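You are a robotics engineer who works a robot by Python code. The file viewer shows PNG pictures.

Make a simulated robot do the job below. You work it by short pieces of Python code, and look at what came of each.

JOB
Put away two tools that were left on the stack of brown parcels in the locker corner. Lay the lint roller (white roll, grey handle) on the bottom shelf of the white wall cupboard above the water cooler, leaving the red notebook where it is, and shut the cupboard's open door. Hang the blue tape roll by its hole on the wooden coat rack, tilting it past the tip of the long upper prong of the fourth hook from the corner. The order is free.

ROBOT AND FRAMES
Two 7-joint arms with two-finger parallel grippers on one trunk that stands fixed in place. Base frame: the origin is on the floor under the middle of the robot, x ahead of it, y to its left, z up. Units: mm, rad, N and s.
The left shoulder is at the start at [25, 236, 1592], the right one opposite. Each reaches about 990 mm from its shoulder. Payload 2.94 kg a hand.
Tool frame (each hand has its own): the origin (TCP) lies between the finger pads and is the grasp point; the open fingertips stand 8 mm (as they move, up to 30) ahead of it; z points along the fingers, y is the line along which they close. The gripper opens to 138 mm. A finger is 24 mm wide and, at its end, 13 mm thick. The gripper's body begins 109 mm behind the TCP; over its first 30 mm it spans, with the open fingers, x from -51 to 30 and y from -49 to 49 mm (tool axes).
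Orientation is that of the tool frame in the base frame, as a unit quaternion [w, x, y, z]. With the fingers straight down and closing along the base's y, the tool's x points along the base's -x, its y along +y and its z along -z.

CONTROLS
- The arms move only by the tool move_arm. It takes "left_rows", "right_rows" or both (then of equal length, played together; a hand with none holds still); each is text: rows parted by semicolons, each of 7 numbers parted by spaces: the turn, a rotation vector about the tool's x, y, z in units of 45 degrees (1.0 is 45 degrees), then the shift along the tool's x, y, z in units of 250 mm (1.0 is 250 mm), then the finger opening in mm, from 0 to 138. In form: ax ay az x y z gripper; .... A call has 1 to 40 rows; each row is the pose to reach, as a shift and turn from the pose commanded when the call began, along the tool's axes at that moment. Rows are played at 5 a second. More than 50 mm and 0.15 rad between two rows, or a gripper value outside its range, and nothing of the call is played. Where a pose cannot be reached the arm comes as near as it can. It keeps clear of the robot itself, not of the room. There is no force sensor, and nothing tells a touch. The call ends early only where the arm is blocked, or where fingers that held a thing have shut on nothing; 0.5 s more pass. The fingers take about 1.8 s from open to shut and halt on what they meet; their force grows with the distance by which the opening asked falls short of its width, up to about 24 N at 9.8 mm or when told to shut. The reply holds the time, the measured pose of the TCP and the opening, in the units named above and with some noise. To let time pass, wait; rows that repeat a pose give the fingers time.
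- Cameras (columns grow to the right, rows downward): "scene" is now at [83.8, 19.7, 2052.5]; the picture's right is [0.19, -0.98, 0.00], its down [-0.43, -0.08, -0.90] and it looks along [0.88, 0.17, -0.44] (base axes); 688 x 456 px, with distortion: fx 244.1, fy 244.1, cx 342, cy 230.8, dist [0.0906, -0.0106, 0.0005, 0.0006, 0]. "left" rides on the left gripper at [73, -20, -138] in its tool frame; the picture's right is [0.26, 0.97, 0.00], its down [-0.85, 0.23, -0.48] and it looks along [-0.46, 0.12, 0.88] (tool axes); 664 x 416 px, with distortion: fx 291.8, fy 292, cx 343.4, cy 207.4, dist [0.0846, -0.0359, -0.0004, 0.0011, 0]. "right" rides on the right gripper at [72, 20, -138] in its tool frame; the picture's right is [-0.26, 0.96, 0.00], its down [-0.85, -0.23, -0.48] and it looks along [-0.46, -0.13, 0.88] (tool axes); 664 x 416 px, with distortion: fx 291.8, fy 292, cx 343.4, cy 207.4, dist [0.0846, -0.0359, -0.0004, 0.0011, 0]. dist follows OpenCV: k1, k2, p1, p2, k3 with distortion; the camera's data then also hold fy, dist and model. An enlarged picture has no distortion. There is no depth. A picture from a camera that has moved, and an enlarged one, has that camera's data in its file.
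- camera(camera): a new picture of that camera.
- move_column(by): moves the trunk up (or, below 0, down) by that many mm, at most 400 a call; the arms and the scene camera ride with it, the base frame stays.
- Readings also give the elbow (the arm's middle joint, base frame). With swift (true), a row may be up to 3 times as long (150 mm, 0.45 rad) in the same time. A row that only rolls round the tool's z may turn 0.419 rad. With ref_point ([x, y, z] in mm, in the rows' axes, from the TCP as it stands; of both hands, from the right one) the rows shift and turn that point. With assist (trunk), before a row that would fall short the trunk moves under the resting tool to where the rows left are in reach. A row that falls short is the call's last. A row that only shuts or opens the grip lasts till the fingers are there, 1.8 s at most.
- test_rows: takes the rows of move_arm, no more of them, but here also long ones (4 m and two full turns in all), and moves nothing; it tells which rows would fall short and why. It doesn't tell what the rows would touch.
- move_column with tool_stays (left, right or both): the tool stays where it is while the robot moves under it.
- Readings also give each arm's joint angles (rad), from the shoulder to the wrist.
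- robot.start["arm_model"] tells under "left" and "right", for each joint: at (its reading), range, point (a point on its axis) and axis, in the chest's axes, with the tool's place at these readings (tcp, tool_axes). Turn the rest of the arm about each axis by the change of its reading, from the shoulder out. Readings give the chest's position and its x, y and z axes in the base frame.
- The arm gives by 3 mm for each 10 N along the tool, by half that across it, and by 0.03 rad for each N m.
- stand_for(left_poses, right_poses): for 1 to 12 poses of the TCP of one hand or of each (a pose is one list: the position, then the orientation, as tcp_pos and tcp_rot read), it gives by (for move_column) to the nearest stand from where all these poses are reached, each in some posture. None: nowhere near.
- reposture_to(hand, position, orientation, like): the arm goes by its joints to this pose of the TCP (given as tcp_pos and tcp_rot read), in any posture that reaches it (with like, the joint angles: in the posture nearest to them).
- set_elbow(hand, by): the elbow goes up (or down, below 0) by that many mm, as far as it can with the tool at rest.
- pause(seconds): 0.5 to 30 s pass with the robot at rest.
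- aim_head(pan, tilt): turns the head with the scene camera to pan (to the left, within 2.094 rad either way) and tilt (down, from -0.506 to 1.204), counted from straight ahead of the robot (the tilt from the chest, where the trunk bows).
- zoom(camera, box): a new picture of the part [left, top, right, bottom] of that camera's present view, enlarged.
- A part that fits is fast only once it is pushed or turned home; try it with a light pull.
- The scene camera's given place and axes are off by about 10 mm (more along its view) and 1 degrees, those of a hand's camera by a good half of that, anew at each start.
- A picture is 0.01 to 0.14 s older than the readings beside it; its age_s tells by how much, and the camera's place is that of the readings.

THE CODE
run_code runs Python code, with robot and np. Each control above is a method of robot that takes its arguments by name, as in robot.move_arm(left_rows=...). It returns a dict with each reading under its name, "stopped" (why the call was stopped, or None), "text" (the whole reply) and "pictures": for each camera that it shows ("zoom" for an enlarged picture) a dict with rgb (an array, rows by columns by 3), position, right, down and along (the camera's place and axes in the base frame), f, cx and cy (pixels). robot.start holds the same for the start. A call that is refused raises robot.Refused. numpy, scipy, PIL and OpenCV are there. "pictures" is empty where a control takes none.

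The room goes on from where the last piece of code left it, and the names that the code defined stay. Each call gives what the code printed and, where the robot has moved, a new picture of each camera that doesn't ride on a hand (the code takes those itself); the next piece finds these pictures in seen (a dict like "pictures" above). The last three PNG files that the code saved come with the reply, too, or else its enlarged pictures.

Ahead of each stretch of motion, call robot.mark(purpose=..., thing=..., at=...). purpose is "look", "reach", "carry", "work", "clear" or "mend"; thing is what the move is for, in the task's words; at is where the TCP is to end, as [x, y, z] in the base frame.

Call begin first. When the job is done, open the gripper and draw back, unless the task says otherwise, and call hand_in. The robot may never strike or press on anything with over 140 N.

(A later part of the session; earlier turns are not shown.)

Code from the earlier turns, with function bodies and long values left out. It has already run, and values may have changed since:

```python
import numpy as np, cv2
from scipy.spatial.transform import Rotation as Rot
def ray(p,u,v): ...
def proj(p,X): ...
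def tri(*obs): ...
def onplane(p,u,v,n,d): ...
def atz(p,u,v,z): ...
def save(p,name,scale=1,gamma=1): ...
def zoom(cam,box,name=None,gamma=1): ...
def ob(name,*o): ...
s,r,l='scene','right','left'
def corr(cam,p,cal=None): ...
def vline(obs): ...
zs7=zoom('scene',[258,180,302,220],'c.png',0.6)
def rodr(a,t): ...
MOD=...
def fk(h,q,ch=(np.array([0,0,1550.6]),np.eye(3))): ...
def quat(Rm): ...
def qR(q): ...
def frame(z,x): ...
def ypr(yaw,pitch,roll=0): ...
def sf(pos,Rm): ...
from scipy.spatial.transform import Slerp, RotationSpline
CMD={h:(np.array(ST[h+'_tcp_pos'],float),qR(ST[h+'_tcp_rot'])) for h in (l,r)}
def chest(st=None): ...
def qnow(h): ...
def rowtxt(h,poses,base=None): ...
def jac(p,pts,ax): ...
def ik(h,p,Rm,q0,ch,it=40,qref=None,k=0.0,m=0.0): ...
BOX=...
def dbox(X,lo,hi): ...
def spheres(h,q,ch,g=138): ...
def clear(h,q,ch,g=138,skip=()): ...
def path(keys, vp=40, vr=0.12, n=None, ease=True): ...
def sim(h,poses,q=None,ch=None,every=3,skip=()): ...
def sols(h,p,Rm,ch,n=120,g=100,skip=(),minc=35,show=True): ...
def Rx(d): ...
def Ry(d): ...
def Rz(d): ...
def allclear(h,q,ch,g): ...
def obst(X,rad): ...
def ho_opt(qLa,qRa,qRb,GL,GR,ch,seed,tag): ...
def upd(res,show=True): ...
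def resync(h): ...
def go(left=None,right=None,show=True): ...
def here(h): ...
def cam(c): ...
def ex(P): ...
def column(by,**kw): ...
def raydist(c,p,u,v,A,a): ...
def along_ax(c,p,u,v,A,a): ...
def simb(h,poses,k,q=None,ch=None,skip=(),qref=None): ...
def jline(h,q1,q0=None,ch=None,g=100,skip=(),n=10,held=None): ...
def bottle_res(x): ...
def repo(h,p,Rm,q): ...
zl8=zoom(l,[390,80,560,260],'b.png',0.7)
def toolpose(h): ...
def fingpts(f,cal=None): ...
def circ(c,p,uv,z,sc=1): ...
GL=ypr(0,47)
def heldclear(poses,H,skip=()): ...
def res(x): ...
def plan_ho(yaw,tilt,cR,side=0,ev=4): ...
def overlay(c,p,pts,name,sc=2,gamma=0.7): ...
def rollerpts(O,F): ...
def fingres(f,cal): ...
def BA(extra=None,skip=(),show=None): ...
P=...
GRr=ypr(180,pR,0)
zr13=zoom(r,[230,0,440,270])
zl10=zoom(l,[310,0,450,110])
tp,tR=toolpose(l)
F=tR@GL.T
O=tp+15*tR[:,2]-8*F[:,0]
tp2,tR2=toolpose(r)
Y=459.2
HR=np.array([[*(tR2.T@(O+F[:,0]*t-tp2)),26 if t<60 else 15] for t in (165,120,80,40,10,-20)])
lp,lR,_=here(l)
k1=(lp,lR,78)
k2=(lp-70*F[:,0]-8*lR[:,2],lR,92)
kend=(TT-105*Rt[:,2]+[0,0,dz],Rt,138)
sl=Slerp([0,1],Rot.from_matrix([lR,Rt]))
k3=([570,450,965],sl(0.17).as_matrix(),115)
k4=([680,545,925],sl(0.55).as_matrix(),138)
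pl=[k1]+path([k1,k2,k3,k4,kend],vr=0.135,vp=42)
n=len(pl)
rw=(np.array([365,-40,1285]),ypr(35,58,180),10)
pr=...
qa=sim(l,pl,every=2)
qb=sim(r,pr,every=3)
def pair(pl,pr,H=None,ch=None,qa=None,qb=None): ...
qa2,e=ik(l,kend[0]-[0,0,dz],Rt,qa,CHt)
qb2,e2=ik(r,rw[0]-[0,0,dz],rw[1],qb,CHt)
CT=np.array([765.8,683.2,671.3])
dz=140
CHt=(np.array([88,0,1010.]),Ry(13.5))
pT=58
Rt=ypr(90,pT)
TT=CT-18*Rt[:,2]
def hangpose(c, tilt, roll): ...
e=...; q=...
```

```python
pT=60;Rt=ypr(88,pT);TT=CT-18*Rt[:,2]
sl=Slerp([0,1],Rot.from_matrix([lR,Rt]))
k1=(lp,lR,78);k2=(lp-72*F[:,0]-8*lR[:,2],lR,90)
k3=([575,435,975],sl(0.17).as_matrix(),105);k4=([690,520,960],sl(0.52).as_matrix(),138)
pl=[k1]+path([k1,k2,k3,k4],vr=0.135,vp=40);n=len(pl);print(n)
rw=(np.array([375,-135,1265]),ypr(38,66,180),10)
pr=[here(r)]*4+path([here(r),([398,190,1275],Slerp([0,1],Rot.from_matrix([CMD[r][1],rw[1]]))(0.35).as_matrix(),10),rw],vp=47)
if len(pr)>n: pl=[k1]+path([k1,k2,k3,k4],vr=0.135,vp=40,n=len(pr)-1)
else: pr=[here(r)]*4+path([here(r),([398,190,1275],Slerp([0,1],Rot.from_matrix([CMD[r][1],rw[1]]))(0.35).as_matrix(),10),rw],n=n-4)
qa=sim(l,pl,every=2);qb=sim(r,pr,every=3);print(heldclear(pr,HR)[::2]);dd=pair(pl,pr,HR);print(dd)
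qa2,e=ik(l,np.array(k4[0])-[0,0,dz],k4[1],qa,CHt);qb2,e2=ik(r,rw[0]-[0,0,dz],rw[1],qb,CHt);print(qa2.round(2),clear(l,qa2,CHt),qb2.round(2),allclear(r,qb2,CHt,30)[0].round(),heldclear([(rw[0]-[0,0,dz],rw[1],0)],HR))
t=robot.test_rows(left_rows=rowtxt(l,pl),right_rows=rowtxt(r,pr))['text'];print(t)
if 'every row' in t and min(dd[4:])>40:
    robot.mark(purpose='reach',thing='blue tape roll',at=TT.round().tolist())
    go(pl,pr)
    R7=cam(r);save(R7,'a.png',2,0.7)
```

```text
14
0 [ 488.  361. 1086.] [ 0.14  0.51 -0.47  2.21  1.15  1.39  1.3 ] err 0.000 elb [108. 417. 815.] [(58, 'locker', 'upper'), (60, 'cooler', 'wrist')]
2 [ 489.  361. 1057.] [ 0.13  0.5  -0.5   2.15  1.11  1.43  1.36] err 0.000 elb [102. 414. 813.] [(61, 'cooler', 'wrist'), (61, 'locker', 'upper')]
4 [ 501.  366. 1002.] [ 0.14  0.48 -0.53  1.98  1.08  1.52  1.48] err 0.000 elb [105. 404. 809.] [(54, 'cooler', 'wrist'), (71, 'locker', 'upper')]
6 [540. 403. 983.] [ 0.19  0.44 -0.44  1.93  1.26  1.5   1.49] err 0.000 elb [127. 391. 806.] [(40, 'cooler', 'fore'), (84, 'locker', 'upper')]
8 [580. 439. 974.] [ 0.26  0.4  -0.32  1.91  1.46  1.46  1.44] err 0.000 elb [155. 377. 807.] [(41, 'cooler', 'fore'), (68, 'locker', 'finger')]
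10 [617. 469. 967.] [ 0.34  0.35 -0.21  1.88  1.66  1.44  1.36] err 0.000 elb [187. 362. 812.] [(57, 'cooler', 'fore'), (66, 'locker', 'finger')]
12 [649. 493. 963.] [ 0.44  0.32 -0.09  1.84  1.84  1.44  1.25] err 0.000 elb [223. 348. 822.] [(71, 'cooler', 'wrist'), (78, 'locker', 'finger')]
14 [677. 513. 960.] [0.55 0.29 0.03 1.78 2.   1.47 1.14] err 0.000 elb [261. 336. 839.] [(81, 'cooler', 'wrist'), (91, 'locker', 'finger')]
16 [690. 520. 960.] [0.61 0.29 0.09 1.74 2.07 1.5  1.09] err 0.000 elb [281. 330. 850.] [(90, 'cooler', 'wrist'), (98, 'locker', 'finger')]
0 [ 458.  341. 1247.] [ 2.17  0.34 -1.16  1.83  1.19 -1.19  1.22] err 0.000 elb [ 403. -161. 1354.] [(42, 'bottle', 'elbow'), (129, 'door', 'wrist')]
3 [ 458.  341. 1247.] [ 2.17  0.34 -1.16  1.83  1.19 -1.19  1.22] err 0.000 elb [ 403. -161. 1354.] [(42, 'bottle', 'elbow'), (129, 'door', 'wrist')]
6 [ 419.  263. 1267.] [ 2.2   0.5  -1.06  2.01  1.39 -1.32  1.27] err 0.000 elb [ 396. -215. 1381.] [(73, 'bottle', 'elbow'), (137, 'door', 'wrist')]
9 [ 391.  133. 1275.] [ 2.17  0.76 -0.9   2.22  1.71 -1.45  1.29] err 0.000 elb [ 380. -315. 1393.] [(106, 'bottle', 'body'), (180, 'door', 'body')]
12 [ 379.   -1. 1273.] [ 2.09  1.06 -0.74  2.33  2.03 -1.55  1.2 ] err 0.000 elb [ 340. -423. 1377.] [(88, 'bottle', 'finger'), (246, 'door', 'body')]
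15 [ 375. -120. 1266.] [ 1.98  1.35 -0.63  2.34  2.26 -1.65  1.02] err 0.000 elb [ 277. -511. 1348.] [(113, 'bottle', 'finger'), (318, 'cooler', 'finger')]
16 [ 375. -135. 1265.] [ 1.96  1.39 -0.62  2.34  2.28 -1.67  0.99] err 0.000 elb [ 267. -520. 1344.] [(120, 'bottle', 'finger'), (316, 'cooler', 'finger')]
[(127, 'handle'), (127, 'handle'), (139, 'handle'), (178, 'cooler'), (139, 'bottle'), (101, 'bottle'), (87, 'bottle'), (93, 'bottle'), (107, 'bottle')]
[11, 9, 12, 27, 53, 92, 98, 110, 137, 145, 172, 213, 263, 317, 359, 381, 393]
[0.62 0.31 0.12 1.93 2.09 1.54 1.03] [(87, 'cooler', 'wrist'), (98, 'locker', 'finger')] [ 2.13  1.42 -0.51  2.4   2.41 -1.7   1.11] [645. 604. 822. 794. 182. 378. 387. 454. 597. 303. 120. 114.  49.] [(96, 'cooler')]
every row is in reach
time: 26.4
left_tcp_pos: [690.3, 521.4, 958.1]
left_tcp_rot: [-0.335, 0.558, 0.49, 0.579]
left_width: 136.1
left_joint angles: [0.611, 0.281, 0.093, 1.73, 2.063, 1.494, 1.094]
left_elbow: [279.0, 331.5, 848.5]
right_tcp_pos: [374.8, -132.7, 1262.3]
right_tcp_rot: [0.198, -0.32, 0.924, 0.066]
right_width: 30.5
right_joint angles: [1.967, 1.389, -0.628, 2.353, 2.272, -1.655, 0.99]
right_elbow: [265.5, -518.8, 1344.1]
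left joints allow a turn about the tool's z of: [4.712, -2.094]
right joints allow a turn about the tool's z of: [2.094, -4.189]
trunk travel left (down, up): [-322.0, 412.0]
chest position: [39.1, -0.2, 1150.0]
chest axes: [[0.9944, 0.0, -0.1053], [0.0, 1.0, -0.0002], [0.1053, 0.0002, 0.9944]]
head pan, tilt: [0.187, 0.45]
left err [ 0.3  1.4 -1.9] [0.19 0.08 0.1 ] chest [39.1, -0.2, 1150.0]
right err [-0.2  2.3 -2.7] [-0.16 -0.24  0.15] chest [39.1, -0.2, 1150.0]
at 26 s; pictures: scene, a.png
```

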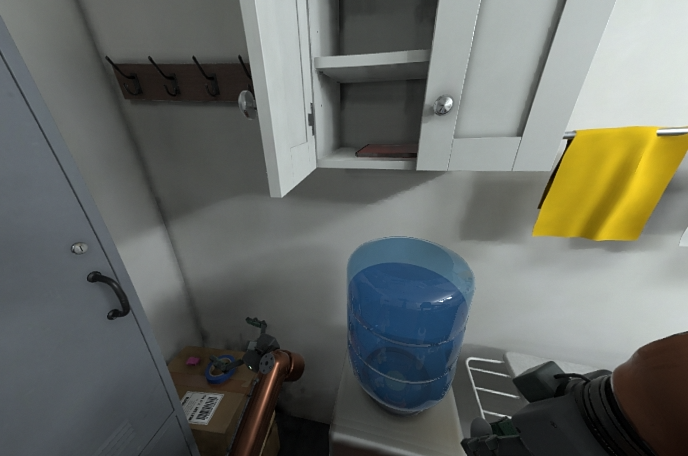

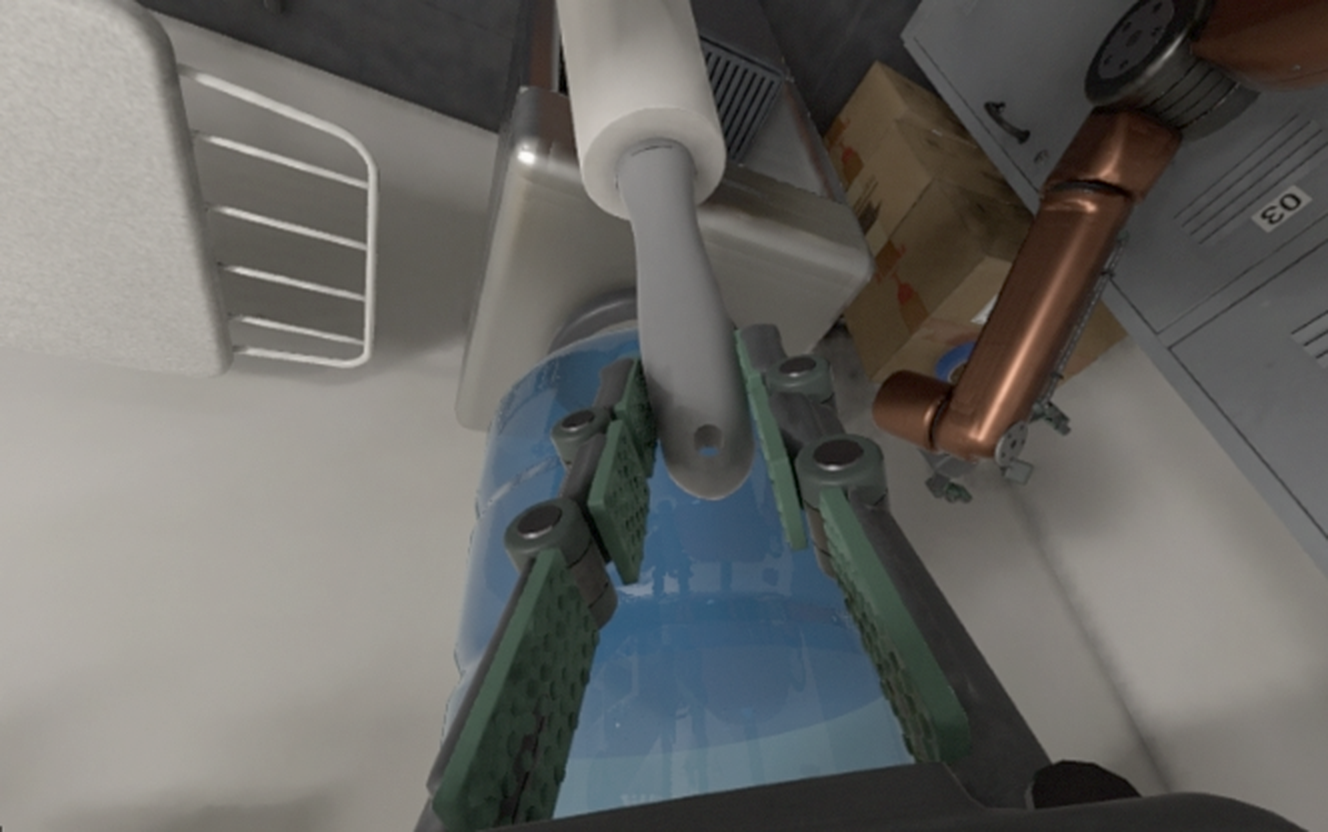

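```python
column(-140)
Tpre=TT-75*Rt[:,2]
q1,e=ik(l,Tpre,Rt,np.array([1.4,0.35,1.4,1.1,1.9,1.45,0.62]),chest());print(q1.round(2),e);jline(l,q1,g=138,n=8)
sim(l,path([(Tpre,Rt,138),(TT,Rt,138)],vp=25),q1,every=1,skip=('parcels',));
```

```text
time: 28.8
left_tcp_pos: [690.0, 520.3, 821.1]
left_tcp_rot: [-0.335, 0.559, 0.491, 0.578]
left_width: 136.1
left_joint angles: [0.717, -0.086, 0.463, 1.943, 1.857, 1.129, 0.859]
left_elbow: [302.4, 200.2, 681.6]
right_tcp_pos: [374.9, -133.8, 1124.2]
right_tcp_rot: [0.195, -0.32, 0.925, 0.068]
right_width: 30.5
right_joint angles: [2.037, 1.346, -0.387, 2.398, 2.386, -1.772, 1.168]
right_elbow: [338.5, -506.2, 1190.2]
trunk travel left (down, up): [-182.0, 552.0]
chest position: [85.5, -0.0, 1010.9]
chest axes: [[0.9714, 0.0, -0.2374], [0.0, 1.0, 0.0], [0.2374, 0.0, 0.9714]]
head pan, tilt: [0.187, 0.45]
[1.46 0.31 1.32 1.09 1.88 1.43 0.57] 0.00028780779527718916
0.0 [690. 521. 822.] dev 0 z [ 0.3  0.9 -0.1] elb [301. 198. 682.] wr [608. 278. 849.] [(59, 'cooler', 'fore'), (97, 'locker', 'finger')] 
0.1 [697. 562. 814.] dev 20 z [ 0.2  1.  -0.2] elb [333. 211. 700.] wr [637. 317. 859.] [(65, 'cooler', 'elbow'), (96, 'locker', 'finger')] 
0.2 [702. 600. 805.] dev 38 z [ 0.2  1.  -0.3] elb [363. 224. 722.] wr [662. 355. 871.] [(65, 'cooler', 'elbow'), (102, 'locker', 'finger')] 
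0.4 [705. 631. 795.] dev 52 z [ 0.1  0.9 -0.4] elb [391. 236. 747.] wr [683. 392. 885.] [(61, 'cooler', 'upper'), (109, 'locker', 'finger')] 
0.5 [709. 654. 783.] dev 59 z [ 0.   0.9 -0.5] elb [417. 247. 775.] wr [702. 425. 901.] [(58, 'cooler', 'upper'), (103, 'parcels', 'finger')] 
0.6 [715. 666. 771.] dev 59 z [-0.   0.8 -0.6] elb [439. 257. 805.] wr [717. 455. 917.] [(61, 'cooler', 'upper'), (93, 'parcels', 'finger')] 
0.8 [726. 668. 760.] dev 50 z [-0.   0.7 -0.7] elb [459. 267. 838.] wr [732. 479. 934.] [(68, 'cooler', 'upper'), (83, 'parcels', 'finger')] 
0.9 [742. 658. 753.] dev 30 z [-0.   0.6 -0.8] elb [474. 276. 873.] wr [746. 497. 953.] [(75, 'parcels', 'finger'), (76, 'cooler', 'upper')] 
1.0 [764. 637. 752.] dev 0 z [ 0.   0.5 -0.9] elb [487. 285. 908.] wr [760. 508. 974.] [(75, 'parcels', 'finger'), (81, 'cooler', 'upper')] 
0 [764. 640. 746.] [1.45 0.31 1.32 1.08 1.88 1.42 0.58] err 0.000 elb [486. 288. 907.] [(84, 'cooler', 'upper'), (112, 'locker', 'fore')]
1 [765. 646. 736.] [1.44 0.33 1.33 1.05 1.89 1.4  0.59] err 0.000 elb [484. 295. 904.] [(90, 'cooler', 'upper'), (108, 'locker', 'fore')]
2 [765. 655. 719.] [1.42 0.35 1.34 1.   1.9  1.37 0.61] err 0.000 elb [481. 306. 901.] [(99, 'cooler', 'upper'), (101, 'locker', 'fore')]
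3 [765. 665. 703.] [1.4  0.38 1.35 0.94 1.9  1.34 0.64] err 0.000 elb [478. 318. 898.] [(94, 'locker', 'fore'), (110, 'cooler', 'upper')]
4 [765. 671. 692.] [1.39 0.4  1.36 0.9  1.91 1.31 0.65] err 0.000 elb [475. 326. 897.] [(88, 'locker', 'fore'), (118, 'cooler', 'upper')]
5 [765. 674. 687.] [1.39 0.41 1.37 0.88 1.91 1.3  0.67] err 0.000 elb [474. 331. 897.] [(85, 'locker', 'fore'), (122, 'cooler', 'upper')]
at 29 s; pictures: scene
```

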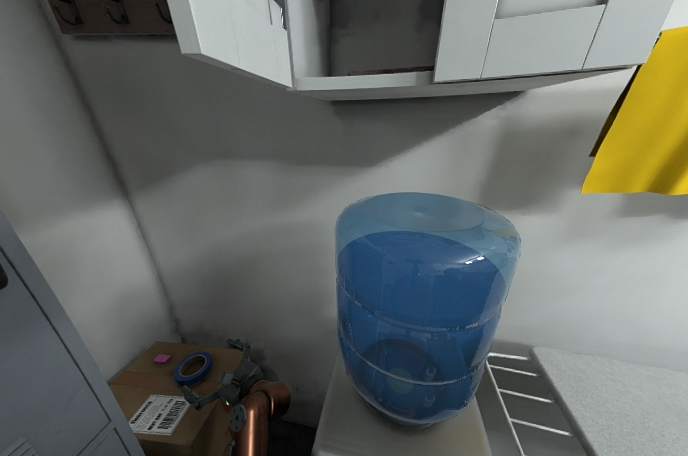

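```python
S3=seen['scene']
repo(l,Tpre,Rt,q1)
def tapepts(c,Ft,w=23.5):
    th=np.linspace(0,2*np.pi,37)[:-1]
    return np.array(c)+np.array([[R_*np.cos(t),R_*np.sin(t),z] for R_ in (55.5,37.8) for z in (w/2,-w/2) for t in th])@Ft.T
L7=cam(l);overlay(l,L7,tapepts(CT,np.eye(3)),'a.png')
```

```text
time: 31.4
left_tcp_pos: [764.9, 636.5, 752.6]
left_tcp_rot: [-0.18, 0.695, 0.671, 0.184]
left_width: 136.1
left_joint angles: [1.463, 0.309, 1.323, 1.086, 1.866, 1.426, 0.572]
left_elbow: [487.7, 288.2, 909.1]
right_tcp_pos: [374.9, -133.9, 1124.0]
right_tcp_rot: [0.199, -0.319, 0.924, 0.066]
right_width: 30.5
right_joint angles: [2.035, 1.351, -0.382, 2.403, 2.381, -1.768, 1.168]
right_elbow: [338.0, -511.2, 1189.3]
trunk travel left (down, up): [-182.0, 552.0]
chest position: [85.4, -0.0, 1011.1]
chest axes: [[0.9715, 0.0, -0.237], [0.0, 1.0, 0.0], [0.237, 0.0, 0.9715]]
head pan, tilt: [0.187, 0.45]
left err [ 0.7 -0.2  0.8] [-0.15  0.19  0.04]
at 31 s; pictures: scene, a.png
```

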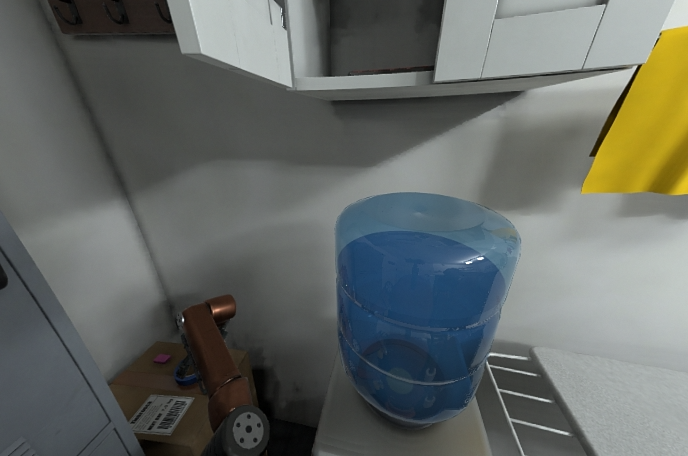

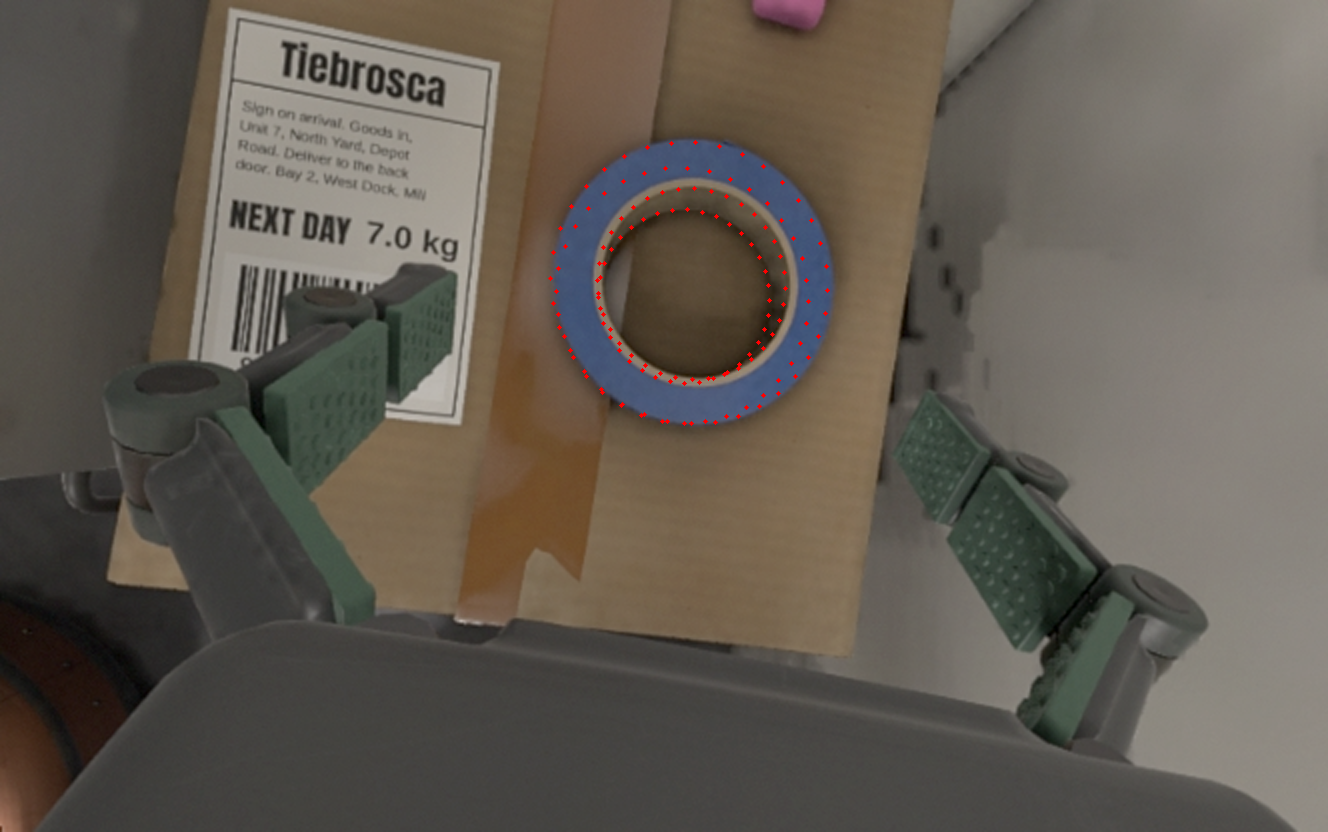

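```python
c1=circ(l,L7,[(692,139),(834,283),(692,425),(554,280),(793,182),(593,381)],683,2);print(c1)
CT[:2]=0.5*(CT[:2]+c1[0][:2]);TT=CT-18*Rt[:,2]+3*Rz(88)[:,0]
pl=path([here(l),(TT,Rt,134)],vp=25);pl+=[(TT,Rt,95)]
go(pl)
L8=cam(l);overlay(l,L8,tapepts(CT,np.eye(3)),'a.png')
```

```text
(array([768.2, 683.6,  56.6]), np.float64(0.5))
time: 33.9
left_tcp_pos: [767.5, 679.4, 687.5]
left_tcp_rot: [-0.18, 0.695, 0.671, 0.184]
left_width: 112.1
left_joint angles: [1.4, 0.433, 1.381, 0.841, 1.888, 1.297, 0.675]
left_elbow: [474.1, 336.6, 904.5]
right_tcp_pos: [374.8, -133.9, 1124.1]
right_tcp_rot: [0.199, -0.319, 0.924, 0.066]
right_width: 30.5
right_joint angles: [2.035, 1.349, -0.382, 2.405, 2.381, -1.768, 1.168]
right_elbow: [338.0, -511.2, 1189.3]
left joints allow a turn about the tool's z of: [3.84, -2.269]
trunk travel left (down, up): [-182.0, 552.0]
chest position: [85.3, -0.0, 1011.1]
chest axes: [[0.9715, 0.0001, -0.2369], [-0.0001, 1.0, 0.0], [0.2369, 0.0, 0.9715]]
head pan, tilt: [0.187, 0.45]
left err [0.7 2.  0.6] [-0.15  0.19  0.04] chest [85.3, -0.0, 1011.1]
at 34 s; pictures: scene, a.png
```

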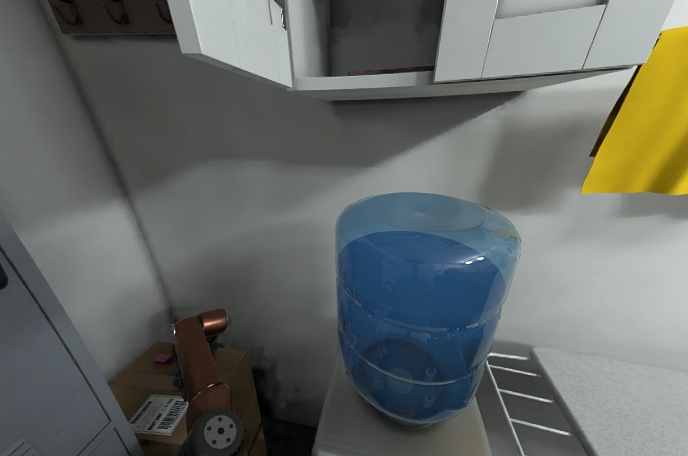

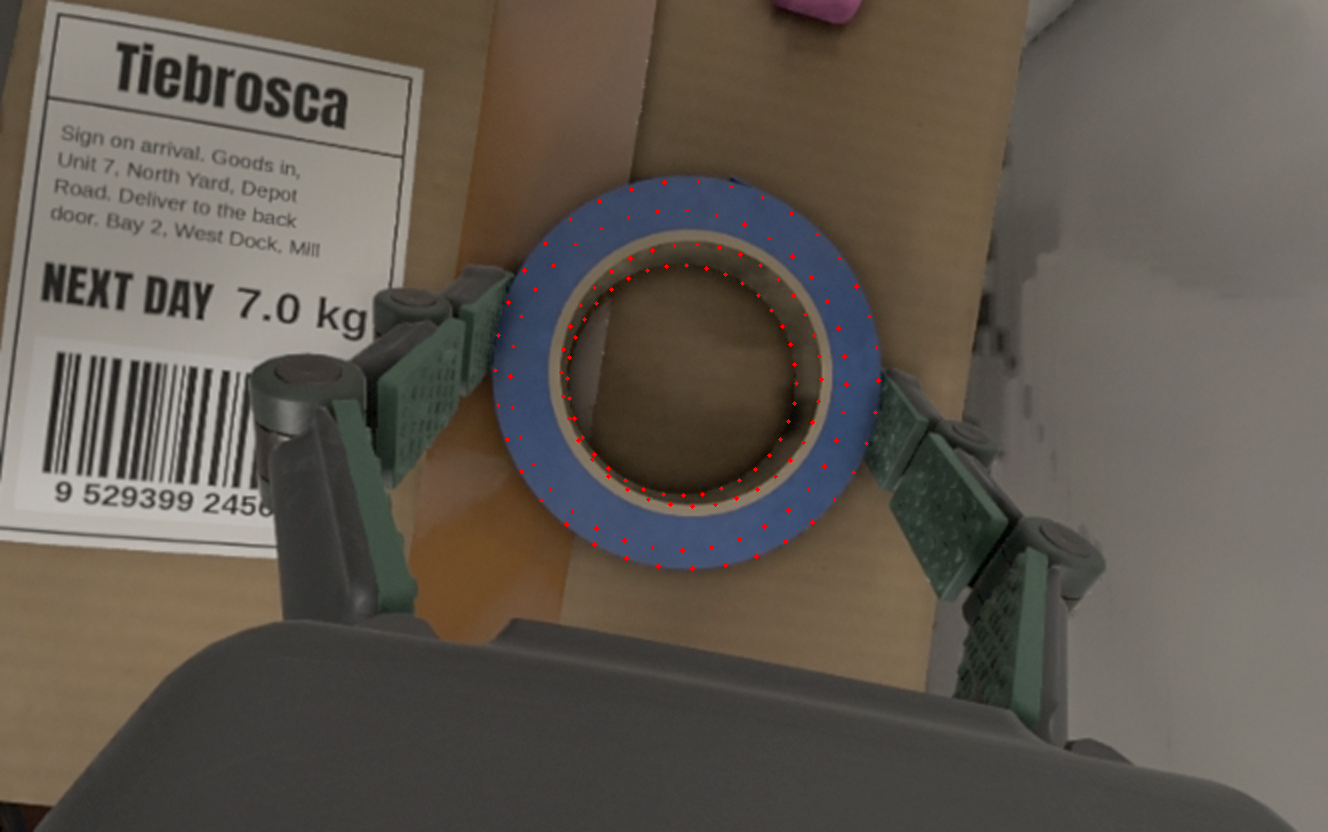

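```python
c1=circ(l,L8,[(687,176),(880,372),(687,570),(494,372),(824,235),(550,509)],683,2);print(c1)
tp,tR=toolpose(l);TC=tR.T@(np.r_[c1[0][:2],671.4]-tp);TC[1]=0;TF=tR.T@Rz(88);print(TC.round(1))
HT=np.array([[*(TC+TF@[44*np.cos(t),44*np.sin(t),0]),16] for t in np.linspace(0,2*np.pi,13)[:-1]])
def hangpose(c,tilt,roll,yaw=0):
    Ft=Rz(yaw)@Ry(tilt)@Rx(-roll)@Ry(-90);Rm=Ft@TF.T;return np.array(c)-Rm@TC,Rm
def chest_at(z): return np.array([np.interp(z,[1011,1150,1250,1551],[85.4,39,20,0]),0,z]),Ry(np.interp(z,[1011,1150,1250,1551],[13.7,6.04,3,0]))
def colsim(h,q,p,Rm,z0,z1,k,g=100,n=None):
    n=n or int(abs(z1-z0)/20)+4;w=(999,);mid=MOD[h]['rg'].mean(1)
    for z in np.linspace(z0,z1,n):
        c=chest_at(z);pp,RR,pts,ax=fk(h,q,c);nn=np.linalg.svd(jac(pp,pts,ax))[2][-1];q=q+k*nn*(nn@(mid-q))
        q,e=ik(h,np.array(p)+[0,0,z-z0],Rm,q,c);w=min(w,clear(h,q,c,g)[0]+(round(z),))
    return q.round(2),round(e,3),w
for k in (0.02,0.04,0.08):
    print(k,colsim(l,np.array([2.621,-0.023,2.094,1.801,0.454,1.538,1.243]),[400,385,1640],ypr(135,72),1551,1150,k)[0],colsim(r,np.array([2.365,1.389,-1.395,2.224,2.452,-1.623,0.939]),[340,-170,1630],ypr(25,85,180),1551,1150,k)[0],colsim(l,np.array([0.611,0.281,0.093,1.73,2.063,1.494,1.094]),k4[0],k4[1],1150,1011,k)[0])
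for roll in (45,60):
    kc=(*hangpose([820,505,860],42,roll),95)
    pl=path([here(l),(CMD[l][0]+[-3,-18,65],Rt,95),kc],vr=0.13,vp=40);print(len(pl))
    qa=sim(l,pl,skip=('parcels',),every=4);print(heldclear(pl,HT,('parcels',))[::3])
    for k in (0,0.04,0.15): print(colsim(l,qa,kc[0],kc[1],1011,1562,k,112))
for k in (0,0.04,0.15): print(colsim(r,qnow(r),*CMD[r],1011,1562,k,30))
```

```text
(array([767.5, 683.7,  56.2]), np.float64(0.4))
[-4.3  0.  16.1]
0.02 [ 2.45 -0.18  1.63  1.95  0.61  1.7   0.88] [ 2.16  1.4  -0.92  2.3   2.5  -1.77  1.15] [0.64 0.16 0.24 1.93 2.   1.4  0.96]
0.04 [ 2.17 -0.19  1.29  1.97  0.71  1.89  0.66] [ 2.01  1.35 -0.72  2.3   2.49 -1.84  1.23] [0.67 0.05 0.33 1.93 1.93 1.28 0.91]
0.08 [ 2.02 -0.16  1.11  1.97  0.75  2.01  0.55] [ 1.93  1.31 -0.62  2.29  2.48 -1.89  1.28] [ 0.72 -0.1   0.47  1.94  1.85  1.12  0.86]
14
0 [766. 675. 699.] [1.41 0.41 1.37 0.89 1.89 1.31 0.65] err 0.000 elb [477. 329. 903.] [(86, 'locker', 'fore'), (120, 'cooler', 'upper')]
4 [769. 615. 815.] [1.49 0.19 1.3  1.36 1.95 1.41 0.38] err 0.000 elb [489. 239. 910.] [(39, 'cooler', 'upper'), (93, 'bottle', 'upper')]
8 [786. 554. 858.] [ 1.39 -0.05  1.3   1.79  2.43  1.25  0.03] err 0.000 elb [457. 163. 853.] [(-35, 'cooler', 'upper'), (48, 'bottle', 'upper')]
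12 [804. 506. 868.] [ 1.75 -0.25  1.92  1.89  2.86  0.95 -0.73] err 0.147 elb [452.  64. 945.] [(-64, 'cooler', 'elbow'), (-11, 'bottle', 'upper')]
13 [806. 502. 869.] [ 1.76 -0.27  1.92  1.89  2.86  0.97 -0.74] err 0.192 elb [448.  57. 944.] [(-64, 'cooler', 'elbow'), (-10, 'bottle', 'upper')]
[(172, 'wall'), (172, 'wall'), (158, 'wall'), (144, 'wall'), (135, 'wall')]
(array([ 1.42, -0.22,  1.79,  1.55,  2.86,  0.76, -0.6 ]), np.float64(0.122), (-64, 'cooler', 'elbow', 1011))
(array([ 1.17, -0.18,  1.41,  1.55,  2.86,  0.88, -0.28]), np.float64(0.126), (-64, 'cooler', 'elbow', 1011))
(array([ 1.19, -0.2 ,  1.45,  1.55,  2.86,  0.87, -0.32]), np.float64(0.12), (-64, 'cooler', 'elbow', 1011))
12
0 [766. 675. 700.] [1.41 0.41 1.37 0.89 1.89 1.31 0.65] err 0.000 elb [477. 329. 904.] [(87, 'locker', 'fore'), (119, 'cooler', 'upper')]
4 [771. 608. 823.] [1.5  0.17 1.3  1.4  1.97 1.41 0.39] err 0.000 elb [489. 230. 910.] [(30, 'cooler', 'upper'), (85, 'bottle', 'upper')]
8 [794. 535. 865.] [ 1.39 -0.1   1.32  1.83  2.51  1.21  0.12] err 0.000 elb [451. 146. 850.] [(-46, 'cooler', 'upper'), (40, 'bottle', 'upper')]
11 [807. 501. 869.] [ 1.4  -0.23  1.48  1.89  2.86  1.02 -0.13] err 0.002 elb [432. 105. 843.] [(-43, 'cooler', 'elbow'), (28, 'bottle', 'upper')]
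[(172, 'wall'), (171, 'wall'), (153, 'wall'), (137, 'wall')]
(array([ 1.28, -0.19,  1.55,  1.55,  2.75,  0.79, -0.1 ]), np.float64(0.0), (-44, 'cooler', 'elbow', 1011))
(array([ 0.97, -0.05,  1.04,  1.54,  2.8 ,  0.97,  0.34]), np.float64(0.0), (-43, 'cooler', 'elbow', 1011))
(array([0.9 , 0.02, 0.9 , 1.53, 2.84, 1.01, 0.46]), np.float64(0.0), (-43, 'cooler', 'elbow', 1011))
(array([ 1.73,  1.27, -0.56,  2.28,  2.16, -1.73,  0.96]), np.float64(0.0), (117, 'bottle', 'finger', 1011))
(array([ 1.72,  1.26, -0.54,  2.28,  2.16, -1.75,  0.96]), np.float64(0.0), (117, 'bottle', 'finger', 1011))
(array([ 1.71,  1.25, -0.53,  2.28,  2.16, -1.75,  0.97]), np.float64(0.0), (117, 'bottle', 'finger', 1011))
at 34 s; pictures: none, as the robot has not moved
```

```python
for kc in ((np.array([715,612,745]),ypr(84,57),95),(np.array([700,600,740]),ypr(80,56),95)):
    pl=path([here(l),(CMD[l][0]+[-8,-14,35],Rt,95),kc],vr=0.13,vp=32);print(len(pl))
    qa=sim(l,pl,skip=('parcels',),every=3);print(heldclear(pl,HT,('parcels',))[::3])
    for k in (0,0.06): print(colsim(l,qa,kc[0],kc[1],1011,1551,k,112))
    qtop=colsim(l,qa,kc[0],kc[1],1011,1551,0.06,112)[0]
BOXo=dict(BOX)
for roll in (35,50,65,80):
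    keys=[(kc[0]+[0,0,540],kc[1],95),(*hangpose([800,470,1800],35,roll),95)]
    pp=path(keys,vp=45,vr=0.13);print('roll',roll)
    q=sim(l,pp,qtop,chest_at(1551),every=5,skip=('door','knob'))
    keys=[keys[-1]]+[(*hangpose(c,t,roll),90) for c,t in (([885,459,1815],35),([925,459,1775],25),([950,459,1740],10),([961,459,1729],3))]
    sim(l,path(keys,vp=20,vr=.07),q,chest_at(1551),every=6,skip=('wall','door','knob'))
```

```text
6
0 [766. 675. 696.] [1.4  0.41 1.38 0.88 1.89 1.31 0.66] err 0.000 elb [476. 330. 902.] [(86, 'locker', 'fore'), (121, 'cooler', 'upper')]
3 [734. 633. 742.] [1.4  0.2  1.33 1.32 1.91 1.41 0.43] err 0.000 elb [478. 252. 877.] [(52, 'cooler', 'upper'), (102, 'locker', 'fore')]
5 [715. 612. 745.] [1.38 0.1  1.31 1.49 1.93 1.41 0.34] err 0.000 elb [468. 219. 858.] [(19, 'cooler', 'upper'), (86, 'bottle', 'upper')]
[(172, 'wall'), (177, 'locker')]
(array([1.26, 0.23, 1.33, 0.96, 1.8 , 1.32, 0.65]), np.float64(0.0), (19, 'cooler', 'upper', 1011))
(array([1.4 , 0.21, 1.63, 0.96, 1.53, 1.17, 0.63]), np.float64(0.0), (11, 'door', 'upper', 1551))
7
0 [766. 675. 695.] [1.4  0.42 1.38 0.88 1.89 1.31 0.66] err 0.000 elb [476. 330. 902.] [(85, 'locker', 'fore'), (121, 'cooler', 'upper')]
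3 [736. 636. 735.] [1.4  0.21 1.34 1.29 1.92 1.4  0.43] err 0.000 elb [477. 257. 877.] [(57, 'cooler', 'upper'), (100, 'locker', 'fore')]
6 [700. 600. 740.] [1.34 0.02 1.3  1.62 1.99 1.4  0.23] err 0.000 elb [457. 197. 840.] [(-2, 'cooler', 'upper'), (74, 'bottle', 'upper')]
[(172, 'wall'), (180, 'locker'), (145, 'locker')]
(array([1.22, 0.11, 1.33, 1.17, 1.86, 1.3 , 0.49]), np.float64(0.0), (-2, 'cooler', 'upper', 1011))
(array([1.36, 0.09, 1.59, 1.18, 1.65, 1.14, 0.45]), np.float64(0.0), (-4, 'cooler', 'upper', 1011))
roll 35
0 [ 702.  597. 1293.] [1.38 0.07 1.59 1.23 1.67 1.13 0.41] err 0.000 elb [ 406.  212. 1483.] [(81, 'locker', 'fore'), (116, 'handle', 'fore')]
5 [ 733.  549. 1482.] [ 1.56 -0.09  1.55  1.62  2.01  1.07 -0.05] err 0.000 elb [ 400.  135. 1535.] [(70, 'locker', 'fore'), (133, 'bottle', 'upper')]
10 [ 765.  498. 1685.] [ 1.71 -0.07  1.48  1.67  2.37  1.12 -0.35] err 0.000 elb [ 398.  126. 1593.] [(73, 'locker', 'fore'), (160, 'cupb', 'body')]
14 [ 785.  467. 1806.] [ 1.8   0.02  1.45  1.54  2.56  1.13 -0.45] err 0.000 elb [ 399.  145. 1637.] [(68, 'locker', 'fore'), (147, 'cupb', 'body')]
0 [ 791.  466. 1809.] [ 1.8   0.03  1.45  1.51  2.55  1.12 -0.44] err 0.000 elb [ 400.  148. 1639.] [(70, 'locker', 'fore'), (144, 'cupb', 'body')]
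6 [ 893.  456. 1802.] [ 1.76  0.15  1.49  1.08  2.57  0.78 -0.3 ] err 0.000 elb [ 409.  197. 1639.] [(111, 'cupb', 'wrist'), (130, 'locker', 'fore')]
12 [ 938.  456. 1733.] [ 1.28  0.8  -0.39  0.91  2.86  0.46  1.68] err 0.018 elb [ 370.  424. 1552.] [(48, 'locker', 'elbow'), (105, 'handle', 'upper')]
14 [ 945.  456. 1726.] [ 1.26  0.75 -0.32  0.89  2.69  0.41  1.79] err 0.000 elb [ 375.  412. 1538.] [(58, 'locker', 'elbow'), (97, 'handle', 'upper')]
roll 50
0 [ 702.  597. 1294.] [1.38 0.07 1.59 1.22 1.67 1.14 0.42] err 0.000 elb [ 406.  213. 1484.] [(81, 'locker', 'fore'), (116, 'handle', 'fore')]
5 [ 733.  549. 1483.] [ 1.58 -0.07  1.55  1.58  1.94  1.1   0.08] err 0.000 elb [ 402.  140. 1545.] [(72, 'locker', 'fore'), (141, 'bottle', 'upper')]
10 [ 766.  497. 1685.] [ 1.76 -0.06  1.49  1.62  2.2   1.1  -0.08] err 0.000 elb [ 396.  122. 1612.] [(86, 'locker', 'fore'), (144, 'cupb', 'wrist')]
14 [ 785.  467. 1807.] [ 1.85  0.    1.46  1.51  2.34  1.07 -0.11] err 0.000 elb [ 392.  132. 1655.] [(93, 'locker', 'fore'), (133, 'cupb', 'body')]
0 [ 791.  466. 1810.] [ 1.86  0.01  1.46  1.48  2.33  1.06 -0.1 ] err 0.000 elb [ 392.  135. 1658.] [(96, 'locker', 'fore'), (131, 'cupb', 'body')]
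6 [ 894.  456. 1803.] [1.82 0.16 1.49 1.03 2.28 0.76 0.13] err 0.000 elb [ 404.  192. 1661.] [(82, 'cupb', 'wrist'), (145, 'locker', 'fore')]
12 [ 938.  456. 1734.] [1.3  0.31 0.72 0.91 2.86 0.38 0.72] err 0.000 elb [ 408.  290. 1502.] [(76, 'cupb', 'wrist'), (142, 'locker', 'fore')]
14 [ 945.  456. 1727.] [1.3  0.31 0.73 0.86 2.85 0.25 0.76] err 0.000 elb [ 407.  292. 1499.] [(76, 'cupb', 'wrist'), (144, 'locker', 'fore')]
roll 65
0 [ 702.  597. 1294.] [1.38 0.07 1.59 1.22 1.67 1.14 0.43] err 0.000 elb [ 406.  214. 1485.] [(82, 'locker', 'fore'), (117, 'handle', 'fore')]
5 [ 733.  548. 1483.] [ 1.6  -0.04  1.55  1.53  1.87  1.14  0.22] err 0.000 elb [ 405.  147. 1555.] [(75, 'locker', 'fore'), (145, 'cupb', 'wrist')]
10 [ 766.  497. 1686.] [ 1.8  -0.04  1.49  1.54  2.03  1.12  0.2 ] err 0.000 elb [ 394.  126. 1631.] [(95, 'locker', 'fore'), (127, 'cupb', 'wrist')]
14 [ 786.  466. 1808.] [1.91 0.02 1.46 1.42 2.11 1.06 0.26] err 0.000 elb [ 386.  132. 1677.] [(118, 'cupb', 'wrist'), (118, 'locker', 'fore')]
0 [ 792.  465. 1810.] [1.91 0.03 1.46 1.39 2.1  1.05 0.28] err 0.000 elb [ 387.  136. 1680.] [(113, 'cupb', 'wrist'), (121, 'locker', 'fore')]
6 [ 894.  455. 1804.] [1.87 0.21 1.47 0.89 1.99 0.81 0.61] err 0.000 elb [ 398.  206. 1688.] [(60, 'cupb', 'wrist'), (164, 'locker', 'fore')]
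12 [ 939.  455. 1735.] [1.58 0.11 1.42 0.92 2.65 0.3  0.41] err 0.000 elb [ 415.  201. 1567.] [(61, 'cupb', 'wrist'), (179, 'bottle', 'upper')]
14 [ 945.  455. 1728.] [1.52 0.13 1.35 0.86 2.77 0.2  0.42] err 0.000 elb [ 416.  215. 1550.] [(61, 'cupb', 'wrist'), (174, 'bottle', 'upper')]
roll 80
0 [ 702.  597. 1294.] [1.38 0.08 1.59 1.21 1.66 1.14 0.44] err 0.000 elb [ 406.  215. 1485.] [(82, 'locker', 'fore'), (117, 'handle', 'fore')]
5 [ 733.  548. 1483.] [ 1.62 -0.01  1.55  1.47  1.8   1.18  0.35] err 0.000 elb [ 407.  157. 1565.] [(77, 'locker', 'fore'), (145, 'cupb', 'wrist')]
10 [ 766.  497. 1687.] [1.84 0.01 1.48 1.44 1.88 1.17 0.48] err 0.000 elb [ 395.  138. 1651.] [(100, 'locker', 'fore'), (115, 'cupb', 'wrist')]
14 [ 786.  466. 1809.] [1.96 0.07 1.44 1.29 1.9  1.12 0.64] err 0.000 elb [ 383.  145. 1702.] [(97, 'cupb', 'wrist'), (144, 'locker', 'fore')]
0 [ 792.  465. 1811.] [1.96 0.09 1.44 1.25 1.89 1.11 0.67] err 0.000 elb [ 383.  150. 1704.] [(92, 'cupb', 'wrist'), (148, 'locker', 'fore')]
6 [ 895.  455. 1805.] [1.96 0.39 1.52 0.51 1.63 0.9  1.17] err 0.000 elb [ 381.  259. 1735.] [(48, 'cupb', 'wrist'), (173, 'locker', 'fore')]
12 [ 939.  455. 1736.] [1.73 0.11 1.63 0.92 2.23 0.34 0.8 ] err 0.000 elb [ 410.  187. 1619.] [(50, 'cupb', 'wrist'), (197, 'locker', 'fore')]
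14 [ 945.  455. 1729.] [1.68 0.11 1.6  0.89 2.35 0.26 0.78] err 0.000 elb [ 413.  193. 1600.] [(50, 'cupb', 'wrist'), (201, 'bottle', 'upper')]
at 34 s; pictures: none, as the robot has not moved
```

```python
plift=path([here(l),(CMD[l][0]+[-2,-20,55],Rt,95)],vp=30);qlift=sim(l,plift,every=0)
for roll,cc in ((70,[835,500,800]),(78,[835,510,810])):
    kc=(*hangpose(cc,32,roll),95)
    q1,e=ik(l,kc[0],kc[1],np.array([0.65,0.25,0.3,1.8,2.5,1.0,1.2]),chest());print(q1.round(2),e);jline(l,q1,qlift,g=112,n=6,held=HT)
    for k in (0,0.06,0.1): print(colsim(l,q1,kc[0],kc[1],1011,1551,k,112))
    qtop=colsim(l,q1,kc[0],kc[1],1011,1551,0.06,112)[0]
    keys=[(kc[0]+[0,0,540],kc[1],95),(*hangpose([830,465,1800],32,roll),95)]
    q=sim(l,path(keys,vp=45,vr=0.13),qtop,chest_at(1551),every=5,skip=('door','knob'))
    keys=[keys[-1]]+[(*hangpose(c,t,roll),90) for c,t in (([885,459,1815],32),([925,459,1775],25),([950,459,1740],10),([961,459,1729],3))]
    sim(l,path(keys,vp=20,vr=.07),q,chest_at(1551),every=6,skip=('wall','door','knob'))
```

```text
[ 0.94 -0.17  0.99  1.79  2.86  0.86  0.59] 0.12990999596302238
0.0 [765. 657. 742.] dev 0 z [ 0.   0.5 -0.9] elb [485. 305. 913.] wr [760. 529. 964.] [(65, 'parcels', 'finger'), (98, 'cooler', 'upper')] ('held', array([788., 699., 726.]), 45, 'parcels')
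0.2 [785. 644. 726.] dev 25 z [ 0.1  0.5 -0.8] elb [474. 282. 874.] wr [747. 505. 939.] [(41, 'parcels', 'finger'), (82, 'cooler', 'upper')] ('held', array([812., 685., 716.]), 23, 'parcels')
0.3 [803. 624. 719.] dev 41 z [ 0.3  0.6 -0.8] elb [458. 260. 836.] wr [729. 478. 918.] [(26, 'parcels', 'finger'), (60, 'cooler', 'upper')] ('held', array([833., 664., 715.]), 11, 'parcels')
0.5 [817. 596. 722.] dev 49 z [ 0.4  0.6 -0.7] elb [437. 236. 802.] wr [707. 448. 900.] [(20, 'parcels', 'finger'), (41, 'cooler', 'upper')] ('held', array([850., 635., 723.]), 8, 'parcels')
0.7 [826. 562. 732.] dev 45 z [ 0.6  0.6 -0.6] elb [412. 212. 771.] wr [681. 416. 887.] [(22, 'parcels', 'finger'), (30, 'cooler', 'upper')] ('held', array([859., 598., 740.]), 14, 'parcels')
0.8 [826. 522. 752.] dev 29 z [ 0.7  0.5 -0.5] elb [383. 188. 745.] wr [649. 383. 877.] [(34, 'cooler', 'upper'), (34, 'parcels', 'finger')] ('held', array([859., 557., 766.]), 30, 'parcels')
1.0 [816. 480. 780.] dev 0 z [ 0.8  0.5 -0.4] elb [351. 163. 724.] wr [613. 351. 872.] [(36, 'cooler', 'elbow'), (57, 'parcels', 'finger')] ('held', array([848., 513., 800.]), 59, 'parcels')
(array([ 0.81, -0.02,  0.9 ,  1.43,  2.85,  0.74,  0.73]), np.float64(0.0), (36, 'cooler', 'elbow', 1011))
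(array([0.79, 0.01, 0.84, 1.43, 2.85, 0.76, 0.79]), np.float64(0.0), (42, 'cooler', 'elbow', 1029))
(array([0.78, 0.02, 0.81, 1.43, 2.85, 0.77, 0.81]), np.float64(0.0), (42, 'cooler', 'elbow', 1029))
0 [ 820.  495. 1361.] [0.8  0.01 0.84 1.45 2.84 0.79 0.78] err 0.000 elb [ 313.  236. 1304.] [(71, 'handle', 'fore'), (88, 'locker', 'fore')]
5 [ 818.  480. 1556.] [1.08 0.08 0.82 1.54 2.71 1.14 0.76] err 0.000 elb [ 376.  235. 1397.] [(100, 'locker', 'fore'), (104, 'cupb', 'wrist')]
10 [ 816.  464. 1766.] [1.48 0.25 0.78 1.31 2.55 1.33 0.78] err 0.000 elb [ 417.  249. 1559.] [(92, 'cupb', 'wrist'), (117, 'locker', 'fore')]
12 [ 816.  461. 1807.] [1.57 0.29 0.77 1.22 2.52 1.34 0.79] err 0.000 elb [ 416.  253. 1599.] [(89, 'cupb', 'wrist'), (130, 'locker', 'fore')]
0 [ 821.  460. 1811.] [1.59 0.3  0.78 1.18 2.51 1.33 0.81] err 0.000 elb [ 416.  254. 1605.] [(86, 'cupb', 'wrist'), (133, 'locker', 'fore')]
6 [ 908.  455. 1784.] [1.62 0.35 0.81 0.81 2.46 0.97 1.02] err 0.000 elb [ 413.  271. 1624.] [(54, 'cupb', 'wrist'), (158, 'locker', 'fore')]
12 [ 943.  455. 1731.] [1.4  0.25 0.83 0.9  2.53 0.49 1.19] err 0.000 elb [ 415.  262. 1531.] [(54, 'cupb', 'wrist'), (170, 'locker', 'fore')]
13 [ 945.  455. 1728.] [1.4  0.25 0.84 0.89 2.52 0.45 1.21] err 0.000 elb [ 414.  262. 1529.] [(54, 'cupb', 'wrist'), (170, 'locker', 'fore')]
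[ 1.07 -0.14  1.11  1.78  2.86  0.94  0.61] 0.0080058450073103
0.0 [765. 657. 742.] dev 0 z [ 0.   0.5 -0.9] elb [485. 305. 913.] wr [760. 529. 964.] [(65, 'parcels', 'finger'), (98, 'cooler', 'upper')] ('held', array([788., 699., 726.]), 45, 'parcels')
0.2 [788. 640. 733.] dev 24 z [ 0.2  0.5 -0.8] elb [477. 282. 882.] wr [747. 508. 949.] [(47, 'parcels', 'finger'), (81, 'cooler', 'upper')] ('held', array([814., 682., 722.]), 30, 'parcels')
0.3 [808. 620. 733.] dev 40 z [ 0.3  0.5 -0.8] elb [466. 259. 852.] wr [730. 484. 937.] [(37, 'parcels', 'finger'), (59, 'cooler', 'upper')] ('held', array([837., 660., 727.]), 24, 'parcels')
0.5 [823. 595. 742.] dev 46 z [ 0.4  0.5 -0.7] elb [451. 235. 823.] wr [709. 459. 928.] [(37, 'cooler', 'upper'), (37, 'parcels', 'finger')] ('held', array([853., 635., 742.]), 27, 'parcels')
0.7 [831. 568. 760.] dev 43 z [ 0.6  0.5 -0.6] elb [432. 212. 798.] wr [684. 432. 921.] [(19, 'cooler', 'upper'), (46, 'parcels', 'finger')] ('held', array([863., 606., 765.]), 40, 'parcels')
0.8 [831. 537. 785.] dev 27 z [ 0.7  0.5 -0.5] elb [411. 188. 775.] wr [654. 405. 917.] [(12, 'cooler', 'upper'), (63, 'parcels', 'finger')] ('held', array([862., 575., 797.]), 62, 'parcels')
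1.0 [821. 505. 818.] dev 0 z [ 0.8  0.5 -0.4] elb [387. 164. 756.] wr [620. 379. 915.] [(19, 'cooler', 'upper'), (89, 'parcels', 'finger')] ('held', array([851., 542., 835.]), 93, 'parcels')
(array([ 0.99, -0.11,  1.16,  1.43,  2.74,  0.74,  0.66]), np.float64(0.0), (19, 'cooler', 'upper', 1011))
(array([ 0.88, -0.02,  0.95,  1.43,  2.76,  0.82,  0.85]), np.float64(0.0), (19, 'cooler', 'upper', 1011))
(array([ 0.87, -0.01,  0.93,  1.43,  2.76,  0.83,  0.86]), np.float64(0.0), (19, 'cooler', 'upper', 1011))
0 [ 821.  504. 1371.] [ 0.9  -0.02  0.95  1.44  2.75  0.85  0.85] err 0.000 elb [ 332.  220. 1329.] [(80, 'handle', 'fore'), (90, 'locker', 'fore')]
5 [ 819.  485. 1562.] [1.18 0.05 0.91 1.51 2.59 1.16 0.83] err 0.000 elb [ 388.  216. 1426.] [(100, 'cupb', 'wrist'), (105, 'locker', 'fore')]
10 [ 816.  465. 1767.] [1.56 0.22 0.86 1.26 2.42 1.34 0.88] err 0.000 elb [ 417.  232. 1586.] [(83, 'cupb', 'wrist'), (129, 'locker', 'fore')]
12 [ 816.  461. 1808.] [1.65 0.27 0.86 1.15 2.38 1.34 0.91] err 0.000 elb [ 414.  238. 1625.] [(80, 'cupb', 'wrist'), (142, 'wall', 'finger')]
0 [ 821.  460. 1811.] [1.66 0.28 0.86 1.11 2.37 1.33 0.92] err 0.000 elb [ 413.  240. 1631.] [(76, 'cupb', 'wrist'), (146, 'locker', 'fore')]
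6 [ 908.  455. 1784.] [1.7  0.37 0.89 0.7  2.31 0.98 1.18] err 0.000 elb [ 407.  268. 1656.] [(49, 'cupb', 'wrist'), (164, 'locker', 'fore')]
12 [ 943.  455. 1731.] [1.46 0.24 0.91 0.88 2.44 0.55 1.31] err 0.000 elb [ 416.  251. 1549.] [(49, 'cupb', 'wrist'), (177, 'locker', 'fore')]
13 [ 945.  455. 1729.] [1.45 0.24 0.91 0.88 2.44 0.51 1.33] err 0.000 elb [ 416.  252. 1546.] [(49, 'cupb', 'wrist'), (178, 'locker', 'fore')]
at 34 s; pictures: none, as the robot has not moved
```

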